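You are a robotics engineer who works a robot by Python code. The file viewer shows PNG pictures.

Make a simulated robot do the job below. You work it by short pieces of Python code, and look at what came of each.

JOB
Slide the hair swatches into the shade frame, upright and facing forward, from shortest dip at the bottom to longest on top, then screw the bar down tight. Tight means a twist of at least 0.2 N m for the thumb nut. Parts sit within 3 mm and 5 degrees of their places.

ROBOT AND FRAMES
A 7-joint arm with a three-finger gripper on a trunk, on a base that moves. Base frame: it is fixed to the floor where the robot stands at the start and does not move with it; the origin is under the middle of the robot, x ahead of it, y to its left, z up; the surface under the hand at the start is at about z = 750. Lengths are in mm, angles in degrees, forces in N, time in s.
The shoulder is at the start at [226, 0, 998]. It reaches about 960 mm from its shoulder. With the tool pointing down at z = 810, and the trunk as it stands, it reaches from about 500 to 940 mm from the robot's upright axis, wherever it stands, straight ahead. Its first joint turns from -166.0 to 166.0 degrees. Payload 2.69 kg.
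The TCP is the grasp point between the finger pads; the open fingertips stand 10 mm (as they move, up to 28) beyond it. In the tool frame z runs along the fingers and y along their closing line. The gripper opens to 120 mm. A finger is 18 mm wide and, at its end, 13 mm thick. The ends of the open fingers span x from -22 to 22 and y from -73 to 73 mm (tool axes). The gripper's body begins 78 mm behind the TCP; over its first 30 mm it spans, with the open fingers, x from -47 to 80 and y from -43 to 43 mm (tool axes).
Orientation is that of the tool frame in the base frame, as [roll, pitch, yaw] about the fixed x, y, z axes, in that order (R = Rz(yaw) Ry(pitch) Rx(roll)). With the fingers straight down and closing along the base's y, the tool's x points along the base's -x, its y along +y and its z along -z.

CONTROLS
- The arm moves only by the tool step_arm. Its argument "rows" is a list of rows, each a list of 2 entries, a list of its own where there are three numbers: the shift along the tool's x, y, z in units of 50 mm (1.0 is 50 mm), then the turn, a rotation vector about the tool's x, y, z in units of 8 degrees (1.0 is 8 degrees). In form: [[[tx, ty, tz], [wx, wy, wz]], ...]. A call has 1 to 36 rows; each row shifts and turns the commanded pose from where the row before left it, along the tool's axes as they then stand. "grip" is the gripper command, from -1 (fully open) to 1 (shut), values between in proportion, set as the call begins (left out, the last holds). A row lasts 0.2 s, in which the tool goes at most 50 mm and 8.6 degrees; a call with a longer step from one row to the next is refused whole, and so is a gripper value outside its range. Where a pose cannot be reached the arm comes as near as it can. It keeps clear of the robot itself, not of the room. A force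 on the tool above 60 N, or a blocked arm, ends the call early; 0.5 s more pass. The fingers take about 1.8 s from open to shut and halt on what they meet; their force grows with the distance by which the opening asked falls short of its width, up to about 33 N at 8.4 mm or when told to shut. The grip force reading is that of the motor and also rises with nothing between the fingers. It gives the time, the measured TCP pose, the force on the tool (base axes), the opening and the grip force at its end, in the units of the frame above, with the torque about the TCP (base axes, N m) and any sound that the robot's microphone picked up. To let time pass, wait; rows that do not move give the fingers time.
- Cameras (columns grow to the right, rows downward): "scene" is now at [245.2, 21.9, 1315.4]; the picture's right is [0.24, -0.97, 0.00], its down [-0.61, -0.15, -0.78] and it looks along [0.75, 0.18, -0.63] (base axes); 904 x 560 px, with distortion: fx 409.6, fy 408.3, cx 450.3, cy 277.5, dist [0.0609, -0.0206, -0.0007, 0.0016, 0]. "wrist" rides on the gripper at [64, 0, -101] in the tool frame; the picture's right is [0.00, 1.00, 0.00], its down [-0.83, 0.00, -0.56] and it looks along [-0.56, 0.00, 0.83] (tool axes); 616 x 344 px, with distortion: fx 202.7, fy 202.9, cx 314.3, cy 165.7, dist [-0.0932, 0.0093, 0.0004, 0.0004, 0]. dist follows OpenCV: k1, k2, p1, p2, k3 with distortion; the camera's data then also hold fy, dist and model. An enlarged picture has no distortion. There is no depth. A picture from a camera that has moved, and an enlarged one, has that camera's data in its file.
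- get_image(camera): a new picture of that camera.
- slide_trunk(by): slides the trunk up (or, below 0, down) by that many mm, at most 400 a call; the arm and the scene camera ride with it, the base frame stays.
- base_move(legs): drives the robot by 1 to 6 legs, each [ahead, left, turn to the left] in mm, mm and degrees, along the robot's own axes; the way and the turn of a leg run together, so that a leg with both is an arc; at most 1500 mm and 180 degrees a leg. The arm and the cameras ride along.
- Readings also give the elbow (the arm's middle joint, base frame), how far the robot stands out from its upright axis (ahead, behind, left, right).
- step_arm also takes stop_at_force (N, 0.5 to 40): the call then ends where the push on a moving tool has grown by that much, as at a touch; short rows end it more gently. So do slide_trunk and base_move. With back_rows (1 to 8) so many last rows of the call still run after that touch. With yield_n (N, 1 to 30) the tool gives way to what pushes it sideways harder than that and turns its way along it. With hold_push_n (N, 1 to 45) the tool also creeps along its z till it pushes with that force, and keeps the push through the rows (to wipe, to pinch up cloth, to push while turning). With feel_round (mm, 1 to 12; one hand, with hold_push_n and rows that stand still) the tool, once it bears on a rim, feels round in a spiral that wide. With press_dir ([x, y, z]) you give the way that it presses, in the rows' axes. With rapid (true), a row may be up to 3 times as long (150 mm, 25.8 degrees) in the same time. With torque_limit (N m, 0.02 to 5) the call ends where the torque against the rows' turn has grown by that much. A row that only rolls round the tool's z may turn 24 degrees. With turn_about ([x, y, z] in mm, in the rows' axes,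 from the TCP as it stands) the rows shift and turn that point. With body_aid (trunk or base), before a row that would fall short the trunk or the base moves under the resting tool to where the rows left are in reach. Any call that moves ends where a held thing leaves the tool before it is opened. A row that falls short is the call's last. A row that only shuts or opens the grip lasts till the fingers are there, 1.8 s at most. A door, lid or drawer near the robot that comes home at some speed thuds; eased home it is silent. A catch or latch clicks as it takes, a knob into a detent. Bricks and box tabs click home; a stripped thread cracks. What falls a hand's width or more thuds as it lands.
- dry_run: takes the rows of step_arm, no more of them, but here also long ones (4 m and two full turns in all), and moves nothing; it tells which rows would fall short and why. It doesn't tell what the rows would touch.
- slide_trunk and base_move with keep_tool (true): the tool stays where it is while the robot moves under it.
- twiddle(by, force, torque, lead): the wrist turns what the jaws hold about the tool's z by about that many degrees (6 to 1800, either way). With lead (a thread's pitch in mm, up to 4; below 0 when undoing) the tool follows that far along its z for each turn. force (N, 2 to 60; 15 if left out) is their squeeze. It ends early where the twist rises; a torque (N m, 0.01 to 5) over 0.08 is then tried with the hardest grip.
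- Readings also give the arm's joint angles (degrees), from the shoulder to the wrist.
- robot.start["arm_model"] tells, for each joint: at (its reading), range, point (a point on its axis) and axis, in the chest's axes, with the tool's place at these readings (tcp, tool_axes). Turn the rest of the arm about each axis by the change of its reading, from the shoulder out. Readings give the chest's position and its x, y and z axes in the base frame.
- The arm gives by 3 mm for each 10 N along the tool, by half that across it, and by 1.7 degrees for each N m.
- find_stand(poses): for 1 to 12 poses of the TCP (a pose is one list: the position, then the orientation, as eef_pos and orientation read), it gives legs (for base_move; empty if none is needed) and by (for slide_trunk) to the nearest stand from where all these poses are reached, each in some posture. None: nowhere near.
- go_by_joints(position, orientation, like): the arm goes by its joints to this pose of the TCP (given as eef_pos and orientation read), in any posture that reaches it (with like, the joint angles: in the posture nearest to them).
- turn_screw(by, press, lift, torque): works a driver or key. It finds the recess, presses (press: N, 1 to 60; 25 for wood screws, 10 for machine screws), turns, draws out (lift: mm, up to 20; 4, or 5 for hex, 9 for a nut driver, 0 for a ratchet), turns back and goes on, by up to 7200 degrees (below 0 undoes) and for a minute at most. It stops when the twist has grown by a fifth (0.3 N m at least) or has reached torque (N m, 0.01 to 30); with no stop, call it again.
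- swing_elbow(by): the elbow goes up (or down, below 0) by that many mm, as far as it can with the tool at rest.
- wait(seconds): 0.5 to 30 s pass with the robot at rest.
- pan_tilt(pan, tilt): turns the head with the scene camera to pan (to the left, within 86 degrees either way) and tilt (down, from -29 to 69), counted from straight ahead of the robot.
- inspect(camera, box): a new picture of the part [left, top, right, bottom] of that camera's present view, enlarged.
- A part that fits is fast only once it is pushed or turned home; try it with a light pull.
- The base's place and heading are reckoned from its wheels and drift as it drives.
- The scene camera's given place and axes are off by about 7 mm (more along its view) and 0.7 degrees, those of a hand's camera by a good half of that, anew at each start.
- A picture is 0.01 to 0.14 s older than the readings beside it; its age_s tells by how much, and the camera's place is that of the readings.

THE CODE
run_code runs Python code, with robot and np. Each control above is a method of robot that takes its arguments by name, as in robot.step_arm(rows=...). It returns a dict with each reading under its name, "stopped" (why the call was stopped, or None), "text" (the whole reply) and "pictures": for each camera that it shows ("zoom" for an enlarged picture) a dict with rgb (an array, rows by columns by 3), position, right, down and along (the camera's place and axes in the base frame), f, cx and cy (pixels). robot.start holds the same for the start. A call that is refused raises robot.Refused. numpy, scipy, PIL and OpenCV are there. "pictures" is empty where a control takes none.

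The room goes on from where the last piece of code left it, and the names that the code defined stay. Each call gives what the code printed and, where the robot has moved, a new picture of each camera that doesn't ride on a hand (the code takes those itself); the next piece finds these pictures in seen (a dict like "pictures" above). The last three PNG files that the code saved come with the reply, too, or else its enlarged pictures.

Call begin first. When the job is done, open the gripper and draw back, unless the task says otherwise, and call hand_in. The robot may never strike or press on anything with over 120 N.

Request:
begin()

```text
The code runs in /workdir/runs/start0.
time: 0.0
eef_pos: [572.3, -46.5, 1028.0]
orientation: [-179.9, 0.1, 180.0]
contact_force: [0.0, -0.9, 0.0]
moment: [-0.01, -0.02, 0.02]
grip_width: 120.0
finger_force: 0.1
joint angles: [-58.5, 111.9, 58.8, 116.6, 55.4, 105.3, 111.0]
elbow: [424.1, 263.9, 1149.9]
trunk travel left (down, up): [-575.0, 38.0]
robot x, y, heading: [2.3, 1.8, 0.1]
stands out: [619.0, 306.0, 326.0, 306.0]
chest position: [126.5, -0.2, 998.7]
chest axes: [[1.0, 0.0, 0.0], [0.0, 1.0, 0.0], [0.0, 0.0, 1.0]]
head pan, tilt: [13.8, 39.2]
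at 0 s; pictures: scene
```

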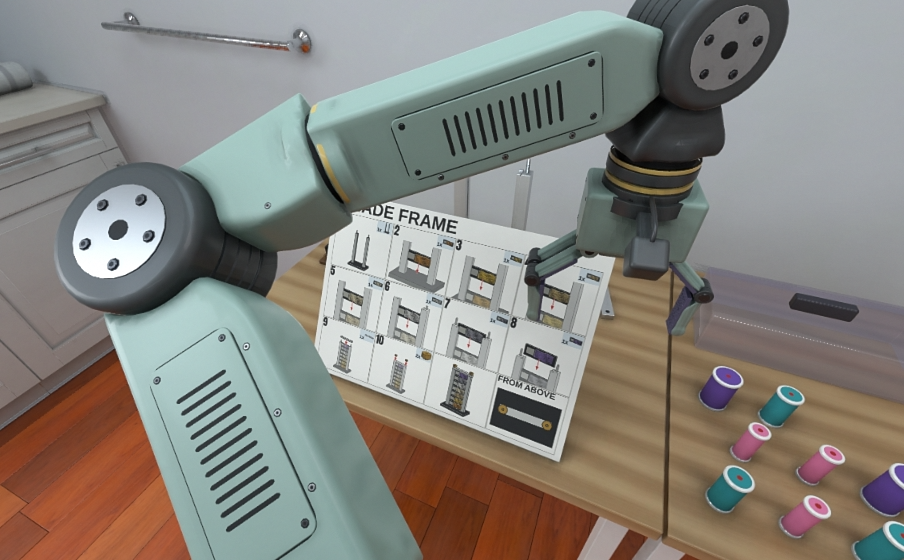

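```python
import numpy as np, cv2
from PIL import Image
print(robot.start.keys())
print(robot.start['arm_model'])
def save(p,name):
    Image.fromarray(np.asarray(p['rgb']).astype(np.uint8)).save(name)
r=robot.inspect(camera='scene',box=[300,190,630,470]); print(r['text']); print({k:v for k,v in r['pictures']['zoom'].items() if k!='rgb'})
save(r['pictures']['zoom'],'a.png')
r=robot.get_image(camera='wrist'); save(r['pictures']['wrist'],'b.png'); print({k:v for k,v in r['pictures']['wrist'].items() if k!='rgb'})
```

```text
dict_keys(['stopped', 'text', 'time', 'eef_pos', 'orientation', 'contact_force', 'moment', 'grip_width', 'finger_force', 'joint angles', 'elbow', 'trunk travel left (down, up)', 'robot x, y, heading', 'stands out', 'chest position', 'chest axes', 'head pan, tilt', 'pictures', 'arm_model'])
{'at': [-58.49, 111.88, 58.78, 116.57, 55.36, 105.25, 110.97], 'range': [[-164.0, 164.0], [-66.0, 124.0], [-147.0, 147.0], [2.0, 147.0], [-164.0, 164.0], [-115.0, 115.0], [-172.0, 172.0]], 'point': [[100.0, 0.0, 100.0], [100.0, 0.0, 0.0], [152.4, 85.4, 40.3], [296.7, 263.2, 151.1], [361.7, 174.8, 200.9], [446.1, -45.8, 265.4], [446.1, -45.8, 195.4]], 'axis': [[0.0, 0.0, -1.0], [0.8526, -0.5226, 0.0], [0.4849, 0.7911, 0.3727], [0.6085, 0.0009, -0.7935], [0.3449, -0.9009, 0.2635], [0.9339, 0.3576, 0.0002], [0.0003, -0.0004, -1.0]], 'slides': [False, False, False, False, False, False, False], 'tcp': [446.2, -45.9, 30.0], 'tool_axes': [[-1.0, 0.0003, -0.0003], [0.0003, 1.0, -0.0004], [0.0003, -0.0004, -1.0]]}
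2.03 times; it has an f, cx and cy of its own
{'position': array([ 245.2,   21.9, 1315.4]), 'right': array([ 0.2381, -0.9712,  0.    ]), 'down': array([-0.6133, -0.1504, -0.7754]), 'along': array([ 0.7531,  0.1847, -0.6314]), 'f': 830.1, 'cx': 423.5, 'cy': 177.3, 'age_s': 0.017}
{'position': array([ 507.1,  -45.9, 1129.5]), 'right': array([-0.0042,  1.    , -0.0014]), 'down': array([0.8319, 0.0042, 0.5549]), 'along': array([ 0.5549,  0.0012, -0.8319]), 'f': 202.7, 'cx': 314.3, 'cy': 165.7, 'fy': 202.9, 'dist': array([-0.0932,  0.0093,  0.0004,  0.0004,  0.    ]), 'model': 'radial', 'age_s': 0.027}
at 0 s; pictures: a.png, b.png
```

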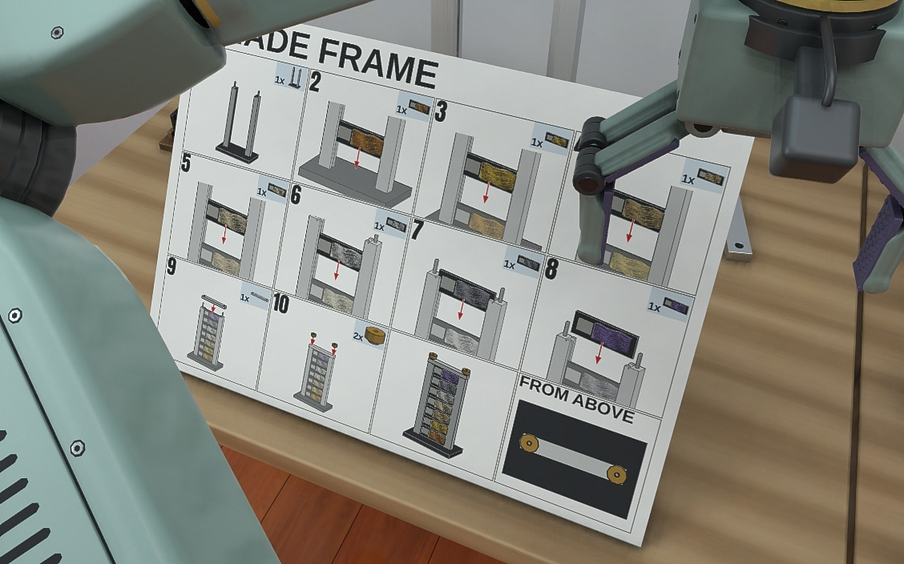

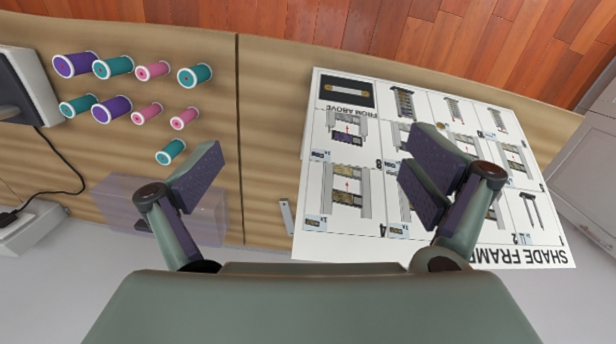

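```python
r=robot.pan_tilt(pan=-30,tilt=35); r=robot.get_image(camera='scene'); save(r['pictures']['scene'],'a.png')
r=robot.pan_tilt(pan=55,tilt=30); r=robot.get_image(camera='scene'); save(r['pictures']['scene'],'b.png')
r=robot.pan_tilt(pan=10,tilt=25); print(r['text'])
```

```text
time: 5.0
eef_pos: [572.3, -46.5, 1027.9]
orientation: [-179.9, 0.1, 180.0]
contact_force: [0.1, -0.3, -0.9]
moment: [0.01, 0.01, 0.02]
grip_width: 120.0
finger_force: 0.1
joint angles: [-58.5, 111.9, 58.8, 116.6, 55.4, 105.3, 111.0]
elbow: [424.1, 263.9, 1149.9]
trunk travel left (down, up): [-575.0, 38.0]
robot x, y, heading: [2.3, 1.8, 0.1]
stands out: [619.0, 306.0, 326.0, 306.0]
chest position: [126.5, -0.2, 998.7]
chest axes: [[1.0, 0.0, 0.0], [0.0, 1.0, 0.0], [0.0, 0.0, 1.0]]
head pan, tilt: [10.1, 25.0]
at 5 s; pictures: scene, a.png, b.png
```

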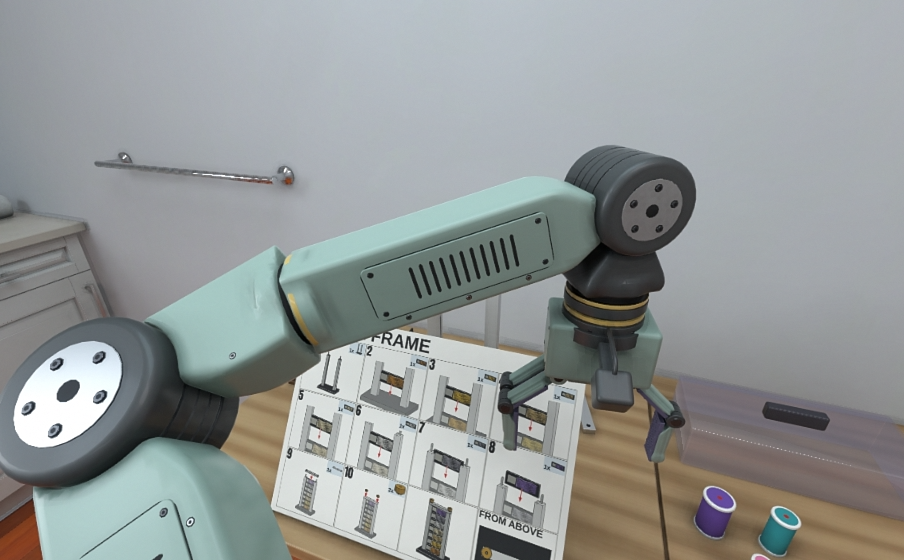

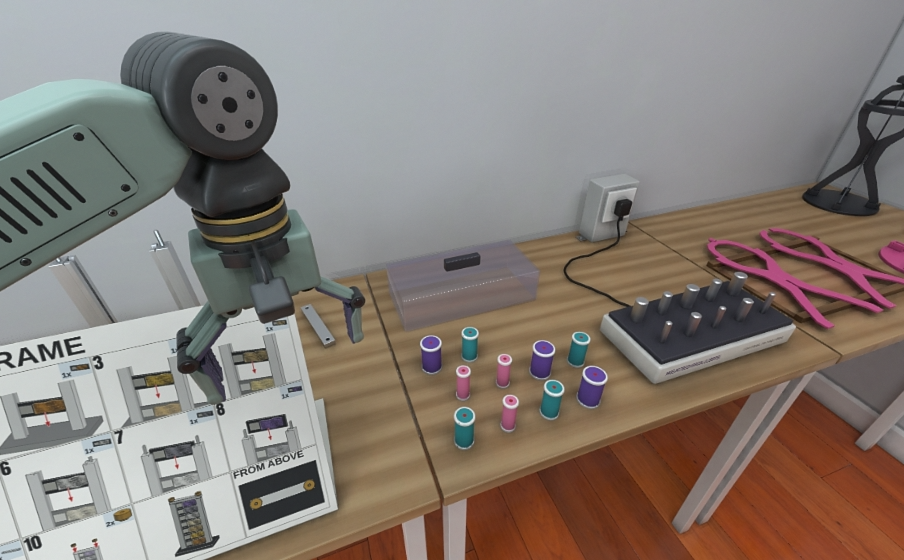

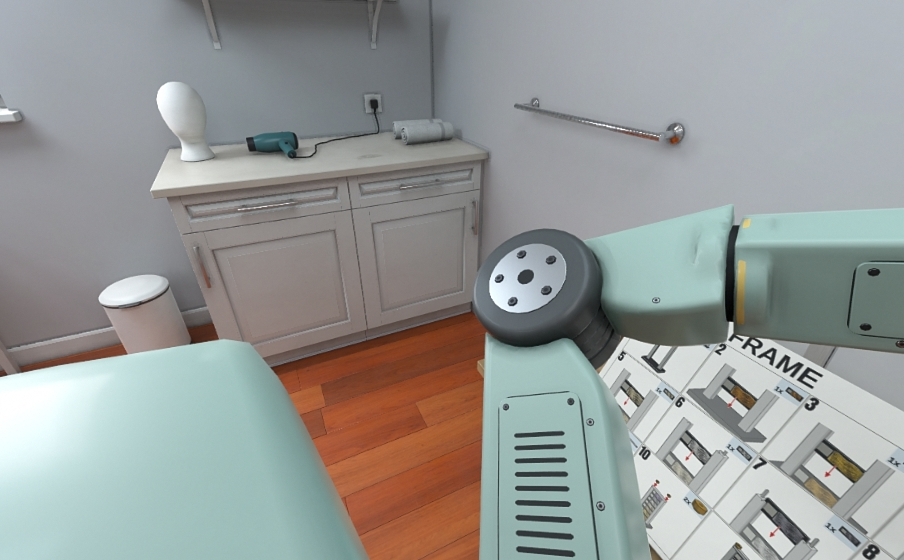

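```python
from scipy.spatial.transform import Rotation as Rot
np.set_printoptions(precision=2,suppress=True,linewidth=160)
def K_of(p):
    return np.array([[p['f'],0,p['cx']],[0,p.get('fy',p['f']),p['cy']],[0,0,1.]]), np.array(p.get('dist',np.zeros(5)),float)
def Rc(p): return np.array([p['right'],p['down'],p['along']],float).T
def ray(p,uv):
    K,d=K_of(p)
    n=cv2.undistortPointsIter(np.array([[uv]],float),K,d,None,None,(cv2.TERM_CRITERIA_COUNT|cv2.TERM_CRITERIA_EPS,100,1e-9))[0,0]
    v=Rc(p)@np.array([n[0],n[1],1]); return np.array(p['position'],float), v/np.linalg.norm(v)
def onz(p,uv,z):
    o,v=ray(p,uv); return o+v*(z-o[2])/v[2]
def proj(p,X):
    K,d=K_of(p); X=np.atleast_2d(np.array(X,float))
    c=(X-np.array(p['position']))@Rc(p)
    return cv2.projectPoints(c,np.zeros(3),np.zeros(3),K,d)[0][:,0].squeeze()
def tri(obs):
    A=np.zeros((3,3));b=np.zeros(3);rs=[]
    for p,uv in obs:
        o,v=ray(p,uv);M=np.eye(3)-np.outer(v,v);A+=M;b+=M@o;rs.append((o,M))
    X=np.linalg.solve(A,b); return X,np.array([np.linalg.norm(M@(X-o)) for o,M in rs])
S0=robot.start['pictures']['scene']
W0=robot.get_image(camera='wrist')['pictures']['wrist']
print('sheet BR',tri([(S0,(560,461)),(W0,(313,67))]))
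print('sheet TR',tri([(S0,(615,256)),(W0,(291,260))]))
print('sheet TL', onz(W0,(576,267),930))
print('table edge',onz(S0,(664,540),750),onz(S0,(400,425),750),onz(S0,(668,270),750))
print('bar',onz(W0,(286,215),750))
print(onz(W0,(238,33),750),onz(W0,(243,245),750),onz(W0,(585,112),750))
```

```text
sheet BR (array([551.81, -51.9 , 768.18]), array([3.74, 3.74]))
sheet TR (array([ 617.33,  -59.6 , 1064.46]), array([0.89, 0.89]))
sheet TL [936.78 601.88 930.  ]
table edge [ 494.04 -180.62  750.  ] [558.53 176.91 750.  ] [1058.61 -270.95  750.  ]
bar [ 921.01 -121.33  750.  ]
[ 500.71 -170.99  750.  ] [1062.05 -269.3   750.  ] [610.18 567.42 750.  ]
at 5 s; pictures: none, as the robot has not moved
```

```python
ST={'r':robot.wait(seconds=0.5)}
def upd(r):
    if 'eef_pos' in r: ST['r']=r
    return r
def cur():
    r=ST['r']; return np.array(r['eef_pos'],float), Rot.from_euler('xyz',r['orientation'],degrees=True).as_matrix()
def eul(R): return Rot.from_matrix(R).as_euler('xyz',degrees=True)
def Rz(a): return Rot.from_euler('z',a,degrees=True).as_matrix()
def Ry(a): return Rot.from_euler('y',a,degrees=True).as_matrix()
def Rx(a): return Rot.from_euler('x',a,degrees=True).as_matrix()
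RD=np.diag([-1.,1,-1])
def mkrows(p0,R0,p1,R1,step=30,astep=6,nmin=1):
    p0=np.array(p0,float);p1=np.array(p1,float)
    rv=Rot.from_matrix(R0.T@R1).as_rotvec()
    n=int(max(nmin,np.ceil(np.linalg.norm(p1-p0)/step),np.ceil(np.degrees(np.linalg.norm(rv))/astep)))
    rows=[];R=R0.copy()
    for i in range(n):
        t=R.T@(p1-p0)/n
        rows.append([(t/50).tolist(),(np.degrees(rv)/n/8).tolist()])
        R=R@Rot.from_rotvec(rv/n).as_matrix()
    return rows
def brief(r):
    print('t',r.get('time'),'pos',r.get('eef_pos'),'ori',r.get('orientation'),'F',r.get('contact_force'),'M',r.get('moment'),'w',r.get('grip_width'),'ff',r.get('finger_force'),'stop',r.get('stopped'))
    extra=[l for l in r['text'].split('\n') if not any(l.startswith(k) for k in ['time','eef_pos','orientation','contact_force','moment','grip_width','finger_force','joint angles','elbow','trunk travel','robot x','stands out','chest','head pan'])]
    if extra: print('   ',extra)
def move(p1=None,R1=None,step=30,astep=6,nmin=1,quiet=False,**kw):
    p0,R0=cur()
    if p1 is None:p1=p0
    if R1 is None:R1=R0
    rows=mkrows(p0,R0,p1,R1,step,astep,nmin)
    for i in range(0,len(rows),36):
        r=upd(robot.step_arm(rows=rows[i:i+36],**kw))
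        if r['stopped']: break
    if not quiet: brief(r)
    return r
def dry(p1=None,R1=None):
    p0,R0=cur()
    if p1 is None:p1=p0
    if R1 is None:R1=R0
    rows=mkrows(p0,R0,p1,R1,50,8)
    if len(rows)>36: rows=mkrows(p0,R0,p1,R1,1e4,1e4,36)
    r=robot.dry_run(rows=rows); print(r['text']); return r
PICS={}
def snap(cam,name=None,fn=None,scale=1):
    r=robot.get_image(camera=cam);p=r['pictures'][cam]
    p['tcp']=cur()
    if name:PICS[name]=p
    if fn:
        im=Image.fromarray(np.asarray(p['rgb']).astype(np.uint8))
        if scale!=1: im=im.resize((int(im.width*scale),int(im.height*scale)),Image.LANCZOS)
        im.save(fn)
    return p
def zoom(cam,box,name=None,fn=None):
    r=robot.inspect(camera=cam,box=[int(b) for b in box]);p=r['pictures']['zoom']
    p['tcp']=cur()
    if name:PICS[name]=p
    if fn:save(p,fn)
    return p
dry([600,-46,1150])
dry([750,50,1150],Rz(-10)@RD)
```

```text
every row is in reach
would fall short: row 5 (row 5: joint 2, 6 at its end (1 is at the shoulder); short by 13.0 mm and 1.0 degrees; no clear posture reaches the last pose from here; it does with the base 100.0 mm ahead and 0.0 to the left; it does with the tool turned by [-15.0, 3.0, 0.0] degrees about the base axes; with body_aid the robot looks for a place from which the rows are in reach)
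at 6 s; pictures: scene
```

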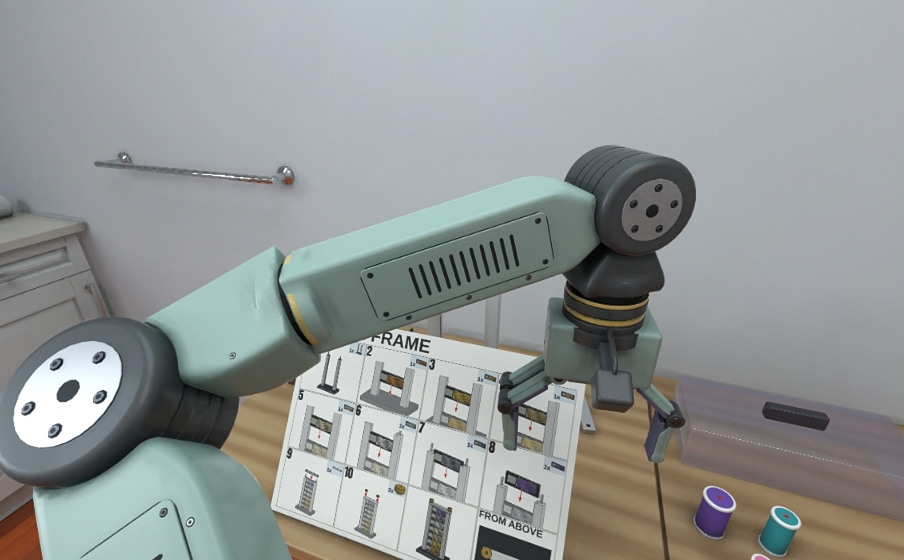

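```python
move([600,-46,1150])
p=snap('wrist','w1','a.png',2)
```

```text
t 7.0 pos [602.2, -45.6, 1148.9] ori [-179.8, 0.0, 180.0] F [0.7, 0.6, 0.6] M [0.01, 0.01, 0.0] w 120.0 ff 0.1 stop None
    ["joints allow a turn about the tool's z of: [50.0, -290.0]"]
at 7 s; pictures: scene, a.png
```

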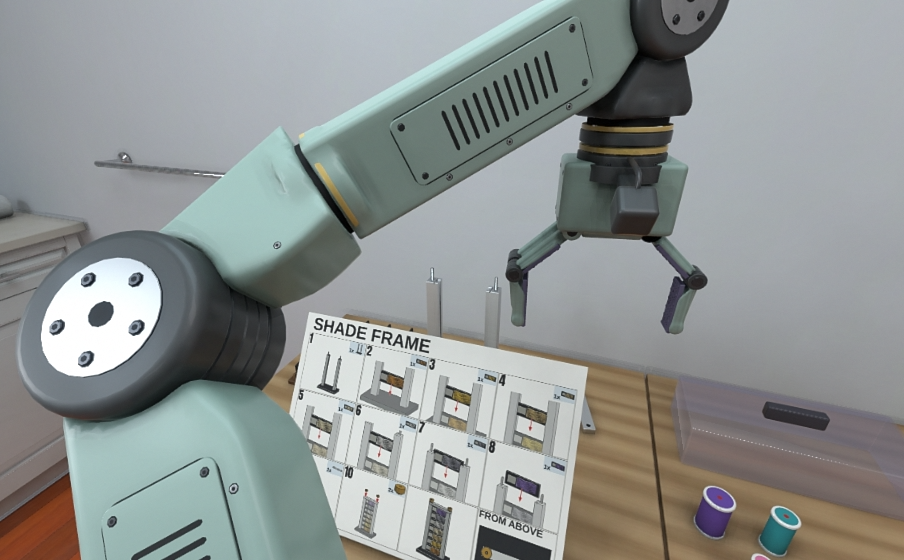

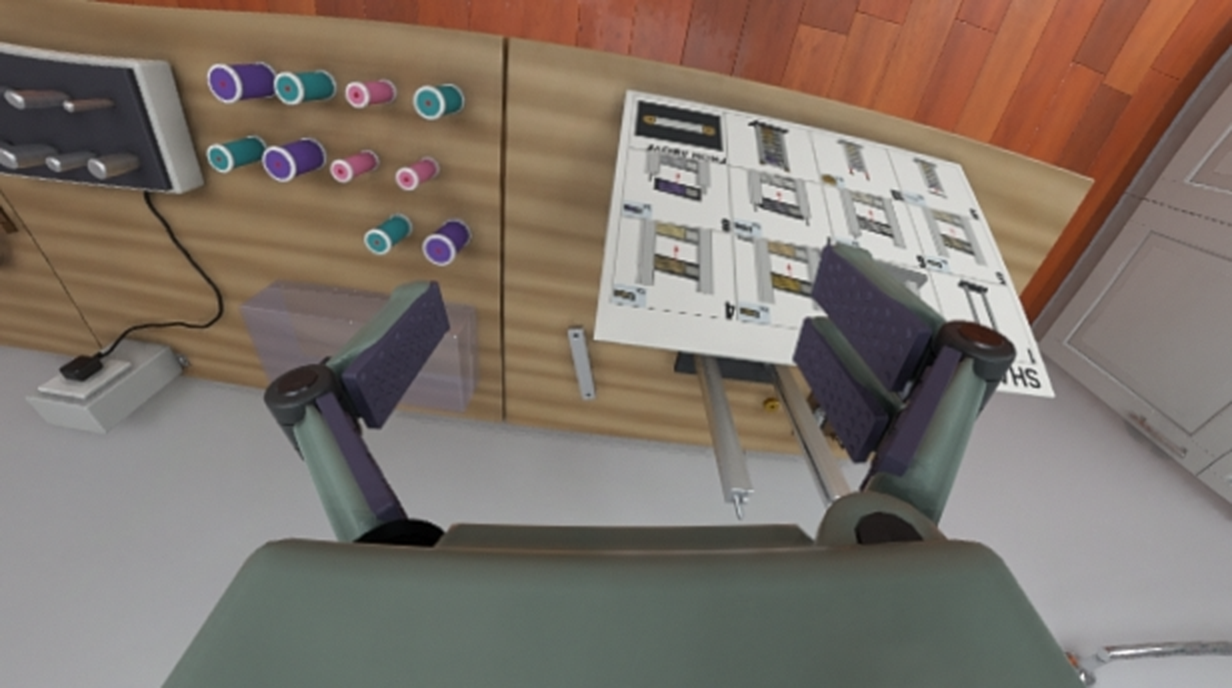

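```python
S1=seen['scene'];PICS['s1']=S1;W1=PICS['w1']
print('stud R',tri([(S1,(496,277)),(W1,(370,258.5))]))
print('TR',tri([(S1,(588,366)),(W1,(297,169.5))]))
print('TL',tri([(S1,(309,313)),(W1,(527,198))]))
print('BR',tri([(S0,(560,461)),(W1,(313,45))]))
print('BL',onz(W1,(480,81),755))
print('bar',onz(W1,(287,164),752),onz(W1,(294,199),752))
print('nut',onz(W1,(385.5,202),755))
print('base',onz(W1,(337,185),760))
zoom('scene',[290,290,600,560],None,'a.png')
zoom('scene',[330,240,530,370],None,'b.png')
```

```text
stud R (array([ 845.81,   48.6 , 1064.77]), array([0.69, 0.69]))
TR (array([ 691.84,  -71.98, 1026.38]), array([4.71, 4.71]))
TL (array([ 756.87,  326.4 , 1021.78]), array([0.71, 0.71]))
BR (array([553.78, -51.73, 764.53]), array([4.38, 4.38]))
BL [616.17 362.91 755.  ]
bar [ 864.07 -124.03  752.  ] [1003.12 -110.8   752.  ]
nut [1014.55  198.14  755.  ]
base [936.28  27.21 760.  ]
at 7 s; pictures: a.png, b.png
```

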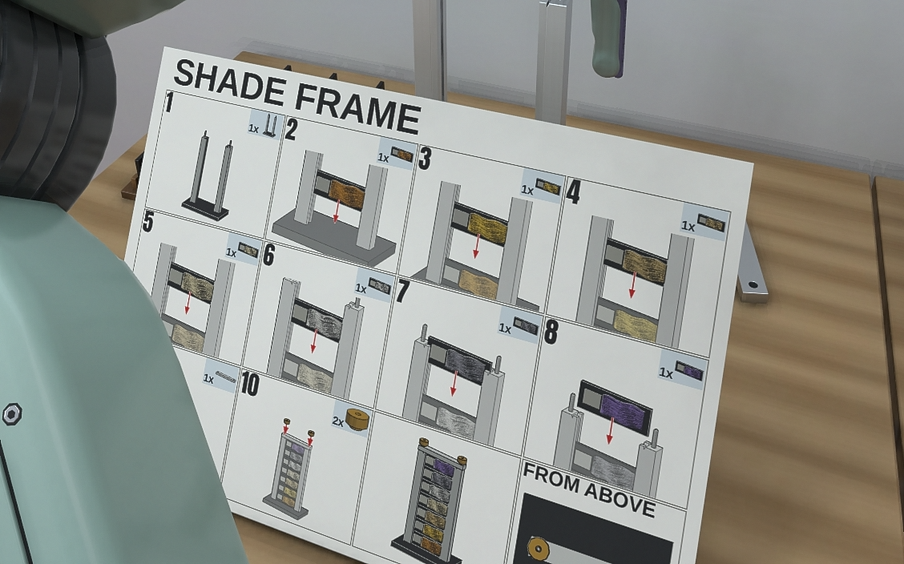

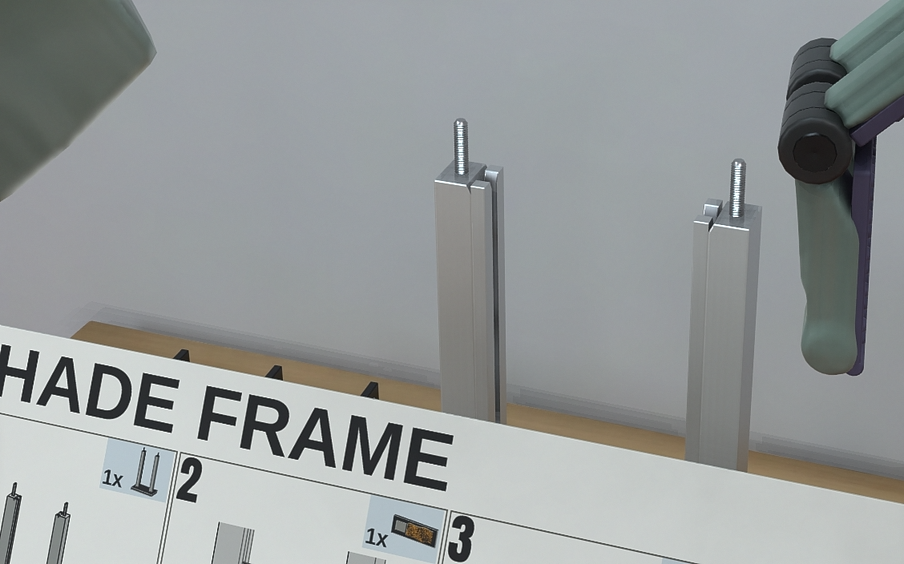

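```python
print(ST['r']['text'])
dry([740,180,1160],Ry(-12)@RD)
dry([780,220,1160],Ry(-15)@RD)
r=upd(robot.pan_tilt(pan=0,tilt=65))
```

```text
time: 7.0
eef_pos: [602.2, -45.6, 1148.9]
orientation: [-179.8, 0.0, 180.0]
contact_force: [0.7, 0.6, 0.6]
moment: [0.01, 0.01, 0.0]
grip_width: 120.0
finger_force: 0.1
joint angles: [-53.2, 122.7, 55.9, 94.2, 50.4, 115.6, 119.4]
elbow: [422.4, 216.4, 1208.8]
joints allow a turn about the tool's z of: [50.0, -290.0]
trunk travel left (down, up): [-575.0, 38.0]
robot x, y, heading: [2.3, 1.8, 0.1]
stands out: [652.0, 306.0, 306.0, 306.0]
chest position: [126.6, -0.2, 998.4]
chest axes: [[1.0, 0.0, -0.0001], [0.0, 1.0, -0.0001], [0.0001, 0.0001, 1.0]]
head pan, tilt: [10.1, 25.0]
every row is in reach
every row is in reach
at 8 s; pictures: scene
```

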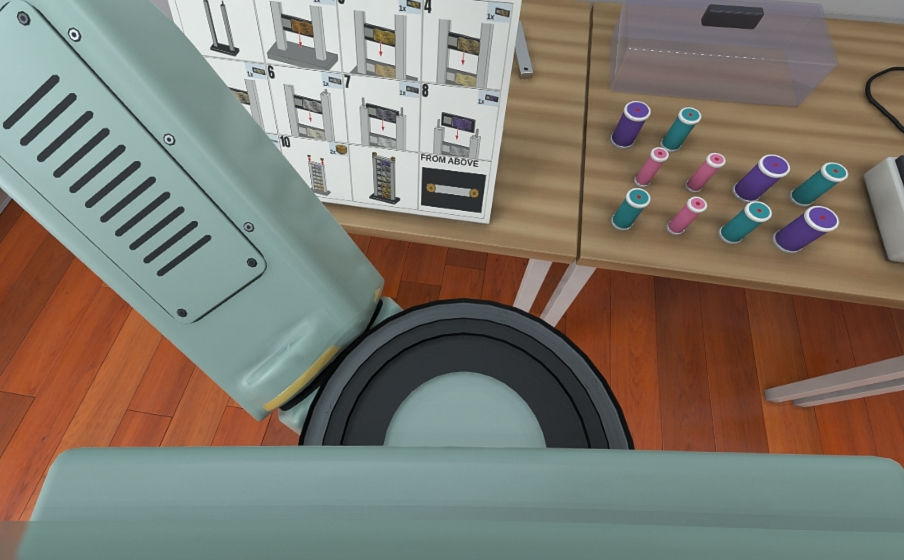

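```python
r=upd(robot.pan_tilt(pan=15,tilt=25))
move([780,220,1160],Ry(-15)@RD)
p=snap('wrist','w2','a.png',2)
```

```text
t 12.6 pos [775.9, 221.6, 1161.3] ori [180.0, 14.7, 179.8] F [-0.4, 0.2, -0.5] M [-0.01, 0.02, 0.02] w 120.0 ff 0.1 stop None
    ["joints allow a turn about the tool's z of: [0.0, -340.0]"]
at 13 s; pictures: scene, a.png
```

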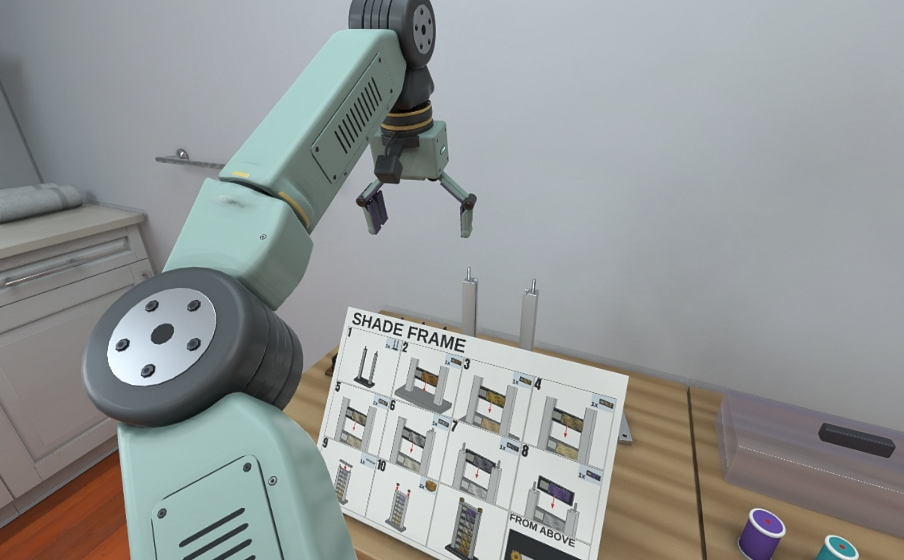

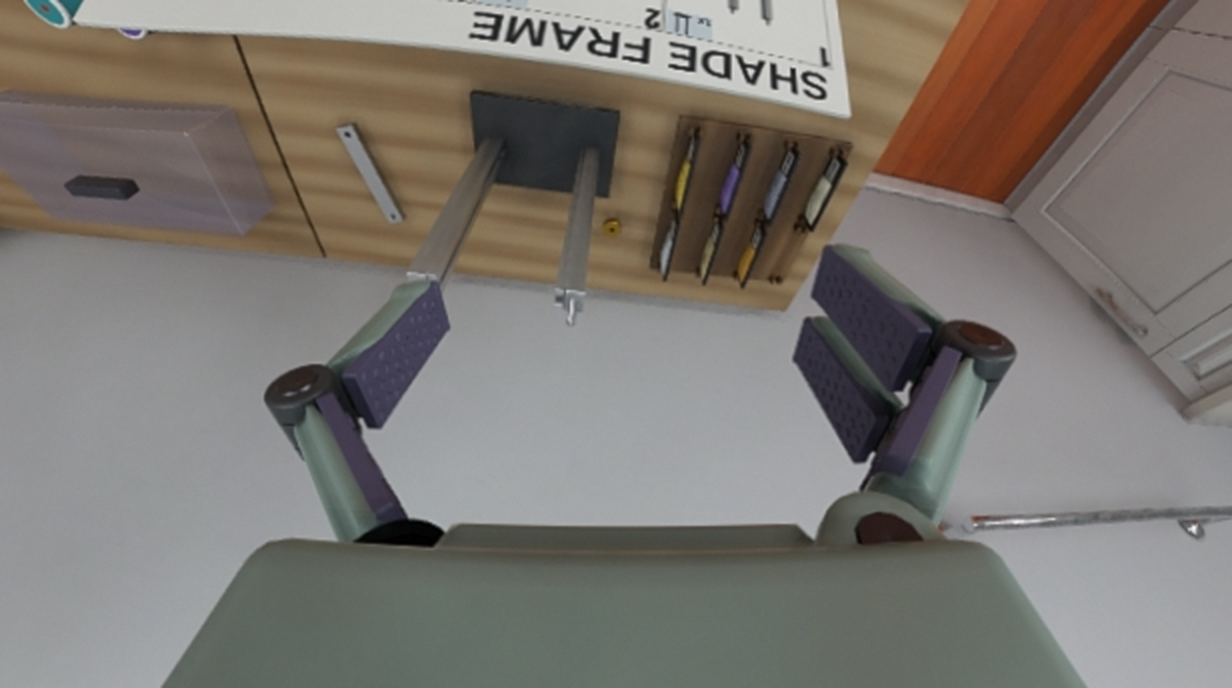

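```python
PICS['s2']=seen['scene']
zoom('wrist',[310,45,440,155],'z_rack','a.png')
zoom('wrist',[160,30,330,170],'z_frame','b.png')
W2=PICS['w2'];S2=PICS['s2']
print('stud L',tri([(S2,(469,267)),(S1,(433,267)),(W2,(285.5,162.5))]))
print('TL',tri([(S1,(309,313)),(W1,(527,198)),(W2,(425,58))]))
print('TR',tri([(S1,(588,366)),(W1,(297,169.5)),(W2,(37,12))]))
print('nut',tri([(W1,(385.5,202)),(W2,(306,113))]))
print('bar',tri([(W1,(294,197)),(W2,(197,108))]))
for uv in [(236,46),(310,55),(305,98),(340,57),(426,71),(325,134),(392,155)]: print(uv,onz(W2,uv,758))
```

```text
stud L (array([ 923.75,  172.18, 1036.95]), array([3.7 , 4.73, 8.37]))
TL (array([ 767.18,  338.92, 1014.84]), array([5.2 , 3.36, 4.64]))
TR (array([ 705.24,  -73.78, 1012.01]), array([6.73, 4.95, 2.17]))
nut (array([1017.79,  199.44,  752.22]), array([0.45, 0.45]))
bar (array([ 994.19, -110.53,  753.09]), array([0.81, 0.81]))
(236, 46) [834.48  47.84 758.  ]
(310, 55) [857.71 212.84 758.  ]
(305, 98) [967.56 198.17 758.  ]
(340, 57) [861.82 281.51 758.  ]
(426, 71) [888.02 495.86 758.  ]
(325, 134) [1090.38  255.8   758.  ]
(392, 155) [1181.7   491.42  758.  ]
at 13 s; pictures: a.png, b.png
```

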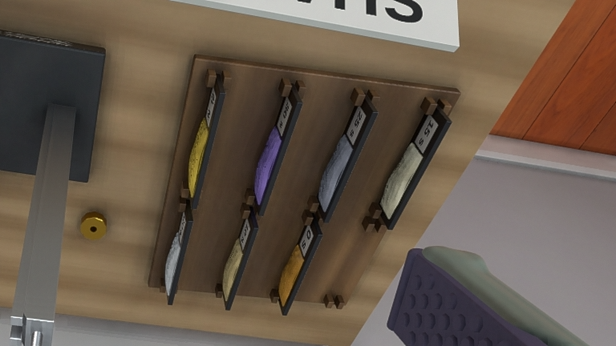

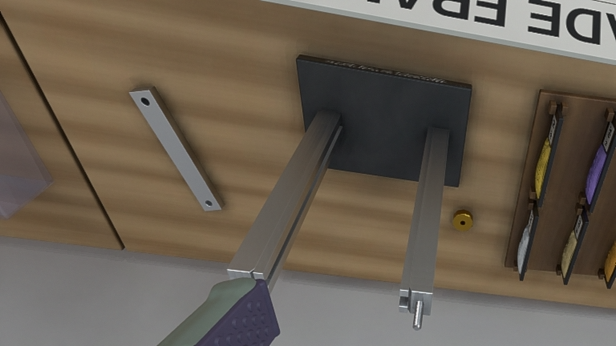

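```python
r=upd(robot.pan_tilt(pan=80,tilt=55)); snap('scene',None,'a.png')
r=upd(robot.pan_tilt(pan=45,tilt=55))
print(ST['r']['text'])
```

```text
time: 15.7
eef_pos: [778.1, 220.7, 1160.6]
orientation: [179.8, 14.9, 179.9]
contact_force: [-0.2, 0.3, 0.0]
moment: [-0.06, 0.01, 0.02]
grip_width: 120.0
finger_force: 0.1
joint angles: [-56.6, 117.2, 64.2, 57.6, 80.7, 110.3, 170.3]
elbow: [426.4, 245.2, 1176.1]
trunk travel left (down, up): [-575.0, 38.0]
robot x, y, heading: [2.3, 1.8, 0.1]
stands out: [801.0, 306.0, 310.0, 306.0]
chest position: [126.5, -0.2, 999.0]
chest axes: [[1.0, 0.0, 0.0], [0.0, 1.0, 0.0], [0.0, 0.0, 1.0]]
head pan, tilt: [45.1, 55.0]
at 16 s; pictures: scene, a.png
```

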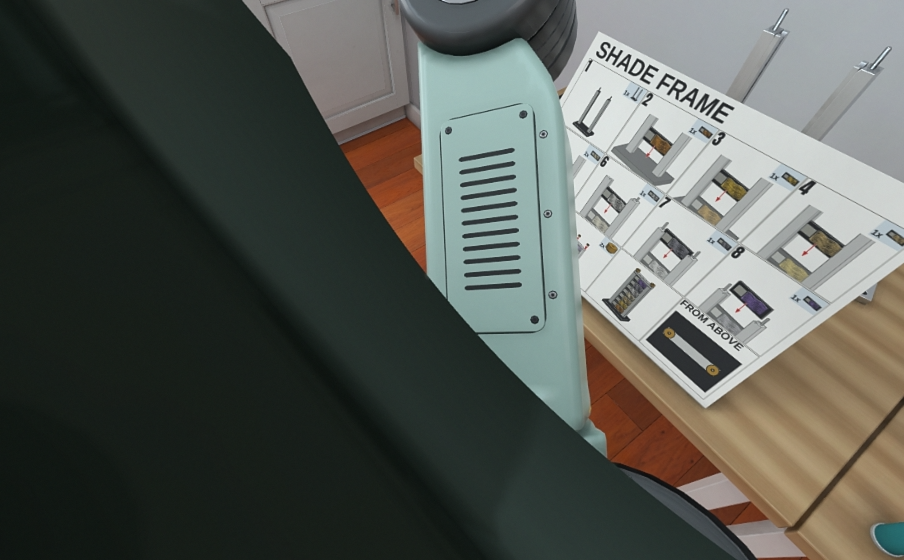

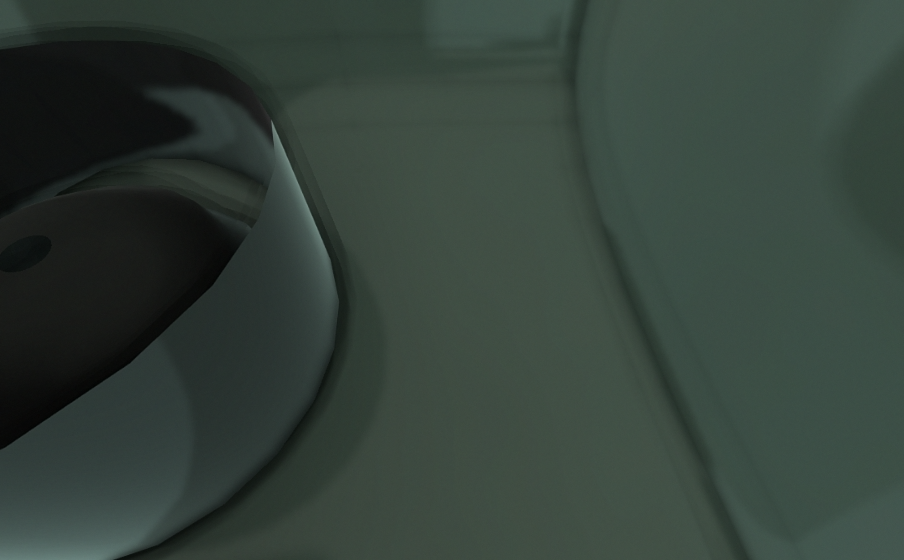

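```python
r=upd(robot.pan_tilt(pan=0,tilt=30))
r=upd(robot.slide_trunk(by=30)); brief(r)
r=upd(robot.base_move(legs=[[0,0,-9],[0,370,0],[130,0,0]])); print(r['text'])
p=snap('wrist','w3','a.png',2)
```

```text
t 18.3 pos [778.4, 221.5, 1189.7] ori [179.8, 14.8, 179.9] F [0.5, -0.2, 0.2] M [-0.04, 0.03, -0.01] w 120.0 ff 0.0 stop None
time: 23.7
eef_pos: [986.1, 459.0, 1191.1]
orientation: [179.8, 14.8, 171.6]
contact_force: [0.3, 0.6, 0.0]
moment: [0.0, 0.02, 0.02]
grip_width: 120.0
finger_force: 0.1
joint angles: [-56.6, 117.7, 64.9, 57.2, 80.0, 110.0, 170.5]
elbow: [640.3, 528.9, 1208.8]
trunk travel left (down, up): [-604.0, 9.0]
robot x, y, heading: [183.6, 353.6, -8.2]
stands out: [801.0, 306.0, 310.0, 306.0]
chest position: [308.8, 333.5, 1028.1]
chest axes: [[0.9895, -0.1444, 0.0003], [0.1444, 0.9895, 0.0], [-0.0003, 0.0, 1.0]]
head pan, tilt: [0.0, 30.0]
at 24 s; pictures: scene, a.png
```

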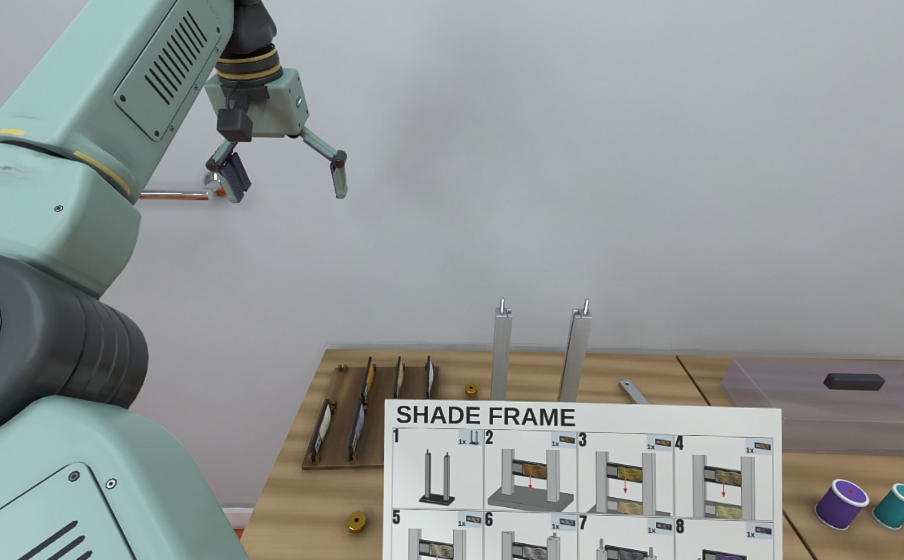

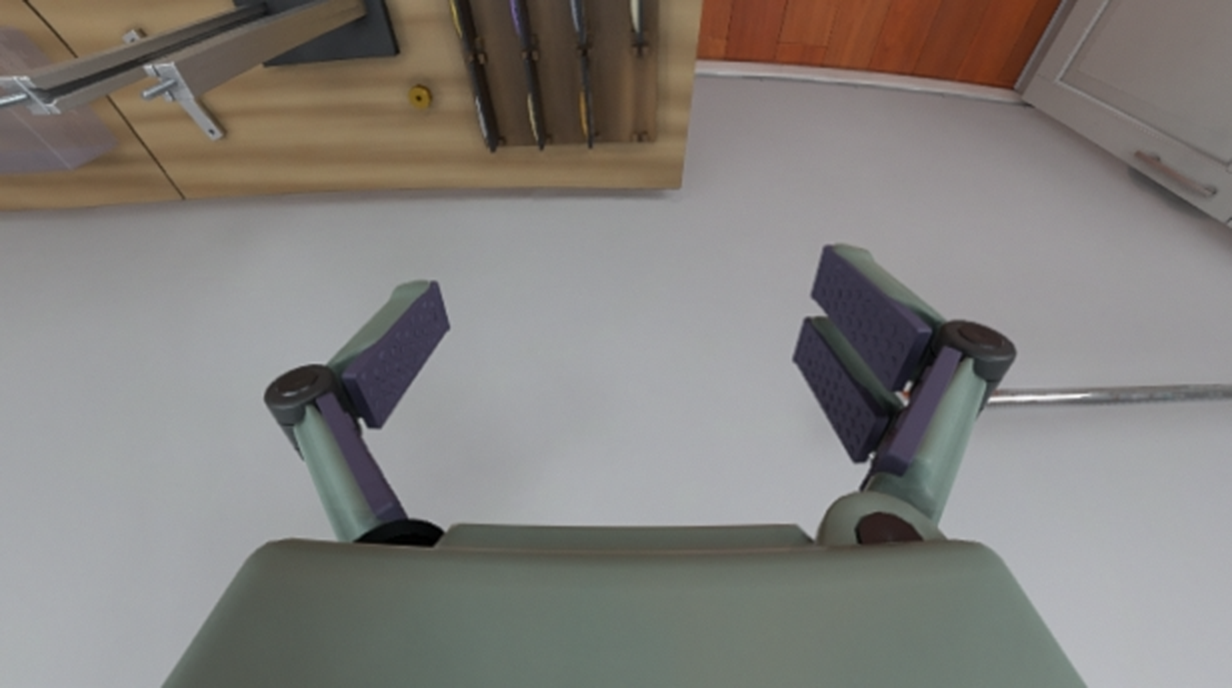

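```python
PICS['s3']=S3=seen['scene']
YAW=-9.0
T=Rz(YAW)
def U(X): return np.array(X)@T
def B(u): return T@np.array(u,float)
print('nut2',U(onz(S3,(357,519),760)),'nut1',U(onz(S3,(471,388),760)))
for n,uv in dict(rackNL=(302,468),rackFL=(335,366),rackFR=(438,367),tabFL=(326,349)).items(): print(n,U(onz(S3,uv,755)))
print('TL',U(tri([(S3,(385,400)),(S1,(309,313)),(W1,(527,198)),(W2,(425,58))])[0]))
print('TR',U(tri([(S3,(781,409)),(S1,(588,366)),(W1,(297,169.5)),(W2,(37,12))])[0]))
X=tri([(S3,(502.5,298)),(S2,(469,267)),(S1,(433,267)),(W2,(285.5,162.5))]);print('studL',U(X[0]),X[1])
X=tri([(S3,(587.5,299)),(S2,(534,279)),(S1,(496,277)),(W1,(370,258.5))]);print('studR',U(X[0]),X[1])
AM=robot.start['arm_model']
def fk(q,chest=None):
    r=ST['r']
    cp=np.array(r['chest position']);ca=np.array(r['chest axes']).T
    if chest is not None: cp,ca=chest
    R=np.eye(3);t=np.zeros(3);pts=[];axs=[]
    for i in range(7):
        p=np.array(AM['point'][i]);a=np.array(AM['axis'][i]);a=a/np.linalg.norm(a)
        pts.append(cp+ca@(R@p+t));axs.append(ca@R@a)
        Ri=Rot.from_rotvec(a*np.radians(q[i]-AM['at'][i])).as_matrix()
        t=R@(p-Ri@p)+t;R=R@Ri
    return cp+ca@(R@np.array(AM['tcp'])+t), ca@R@np.array(AM['tool_axes']).T, np.array(pts), np.array(axs)
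p,R,pts,ax=fk(ST['r']['joint angles']);print(p,eul(R));print(U(pts))
zoom('scene',[290,340,490,480],'zs_rack','a.png')
zoom('scene',[470,280,620,375],'zs_posts','b.png')
```

```text
nut2 [722.71 518.3  760.  ] nut1 [978.6  346.45 760.  ]
rackNL [805.82 625.6  755.  ]
rackFL [1044.83  634.91  755.  ]
rackFR [1043.57  414.66  755.  ]
tabFL [1100.36  669.53  755.  ]
TL [ 705.2   455.64 1014.31]
TR [ 706.23   36.67 1013.22]
studL [ 880.89  312.78 1038.9 ] [2.73 3.8  4.84 8.63]
studR [ 864.74  192.06 1046.  ] [3.02 4.34 3.77 6.42]
[ 985.48  458.53 1192.32] [179.83  14.86 171.64]
[[ 352.79  378.91 1128.13]
 [ 352.82  378.92 1028.13]
 [ 404.48  459.33 1078.4 ]
 [ 548.03  623.98 1208.76]
 [ 642.95  641.76 1280.82]
 [ 841.24  605.69 1419.84]
 [ 859.16  606.1  1352.17]]
at 24 s; pictures: a.png, b.png
```

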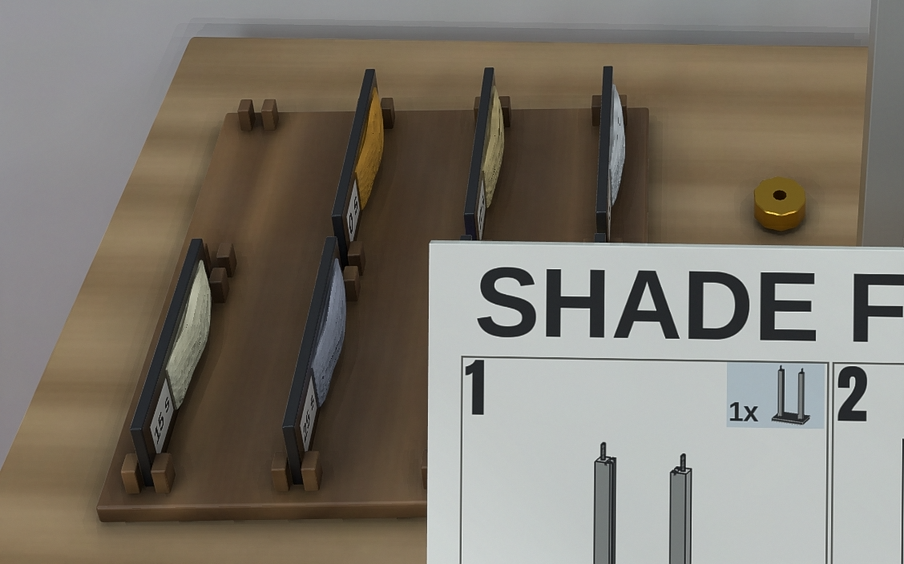

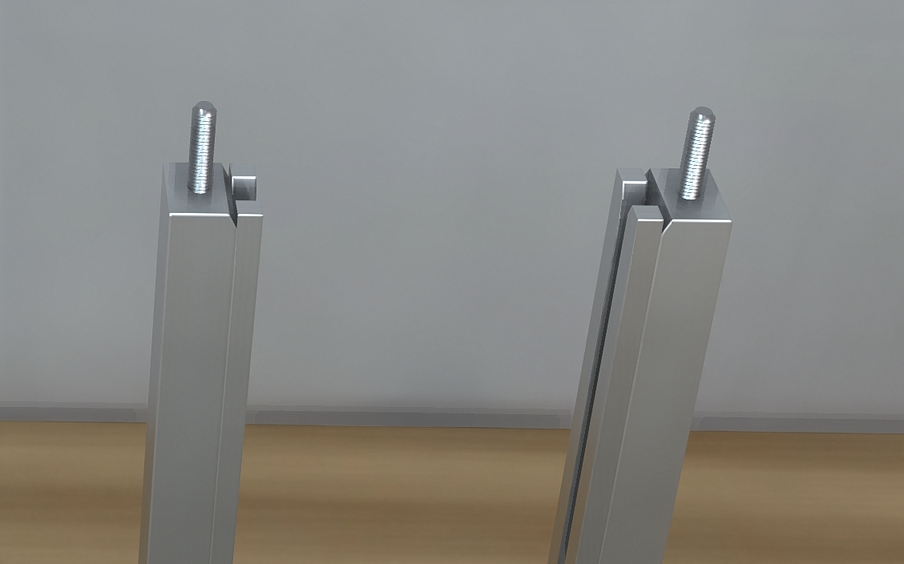

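```python
def RT(a,tilt=None):
    # tool down; tool x points along table angle a (0=+u away, -90=right, 180=toward robot)
    R=Rz(YAW+a)@np.diag([1.,-1,-1])
    return R if tilt is None else T@tilt@T.T@R
def mv(u=None,R=None,**kw):
    r=move(None if u is None else B(u),R,**kw)
    if not kw.get('quiet'): print('    U',U(r['eef_pos']),'q',r['joint angles'],'elbowU',U(r['elbow']))
    return r
def dr(u=None,R=None): return dry(None if u is None else B(u),R)
dr([900,430,1110],RT(-90))
mv([900,430,1110],RT(-90))
p=snap('wrist','w4','a.png',2)
```

```text
every row is in reach
t 27.4 pos [956.1, 284.7, 1108.1] ori [180.0, 0.0, -99.2] F [-0.2, 0.3, 0.0] M [-0.02, -0.01, -0.03] w 120.0 ff 0.1 stop None
    ["joints allow a turn about the tool's z of: [110.0, -230.0]"]
    U [ 899.79  430.76 1108.1 ] q [-44.3, 118.2, 77.1, 69.2, 66.6, 110.6, 58.4] elbowU [ 600.15  576.18 1203.4 ]
at 27 s; pictures: scene, a.png
```

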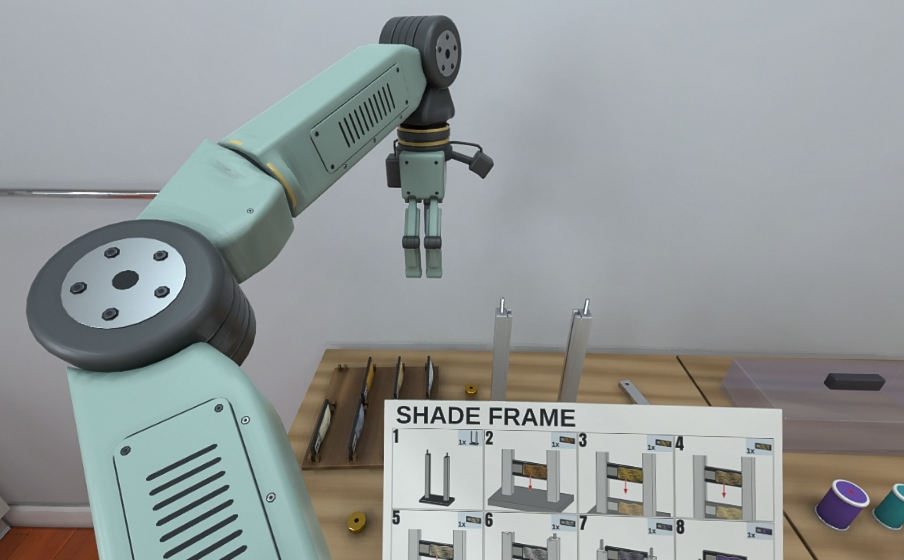

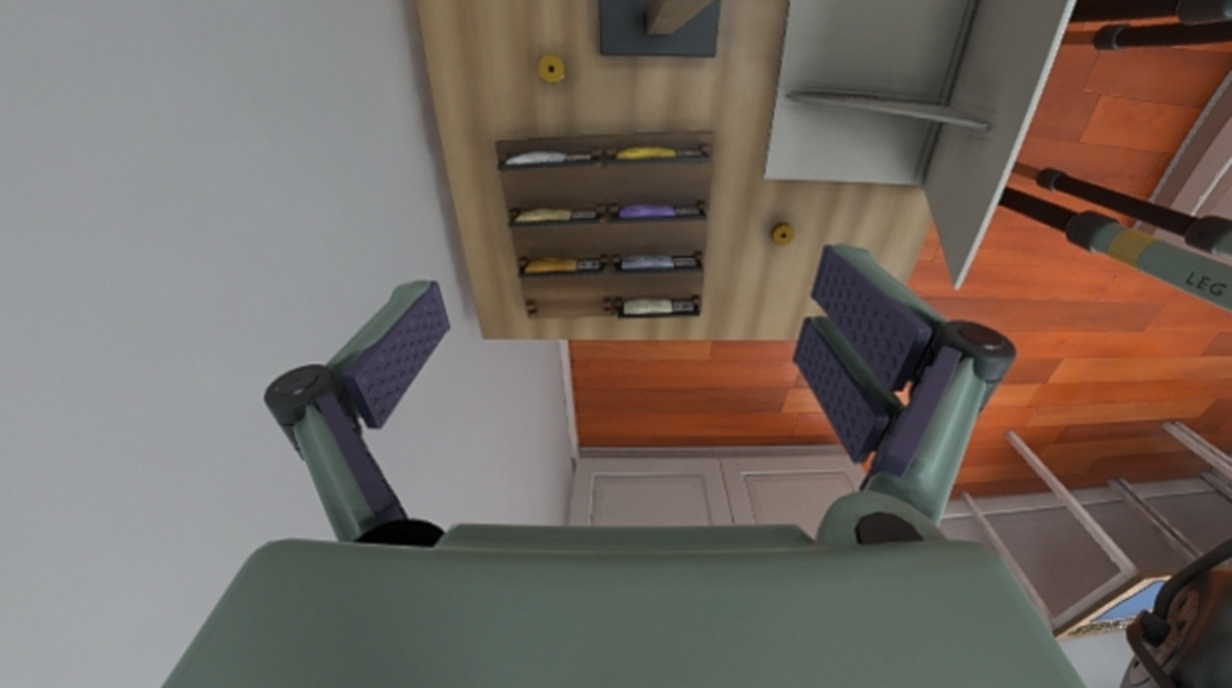

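```python
zoom('wrist',[235,20,410,175],'z4')
mv([935,440,1050],RT(-90),quiet=True)
mv([935,440,900],RT(-90),stop_at_force=10)
p=snap('wrist','w5')
z=zoom('wrist',[220,90,440,230],'z5')
Image.fromarray(z['rgb'][::-1,::-1].astype(np.uint8)).resize((1232,int(z['rgb'].shape[0]*1232/z['rgb'].shape[1])),Image.LANCZOS).save('a.png')
save(p,'b.png')
```

```text
t 35.0 pos [994.1, 289.3, 899.4] ori [180.0, -0.2, -99.1] F [0.6, 0.3, -0.6] M [0.0, 0.03, -0.03] w 120.0 ff 0.0 stop None
    ["joints allow a turn about the tool's z of: [110.0, -230.0]"]
    U [936.6  441.25 899.4 ] q [-46.2, 102.2, 88.2, 80.2, 78.3, 93.7, 56.4] elbowU [ 619.38  609.5  1103.3 ]
at 35 s; pictures: scene, a.png, b.png
```

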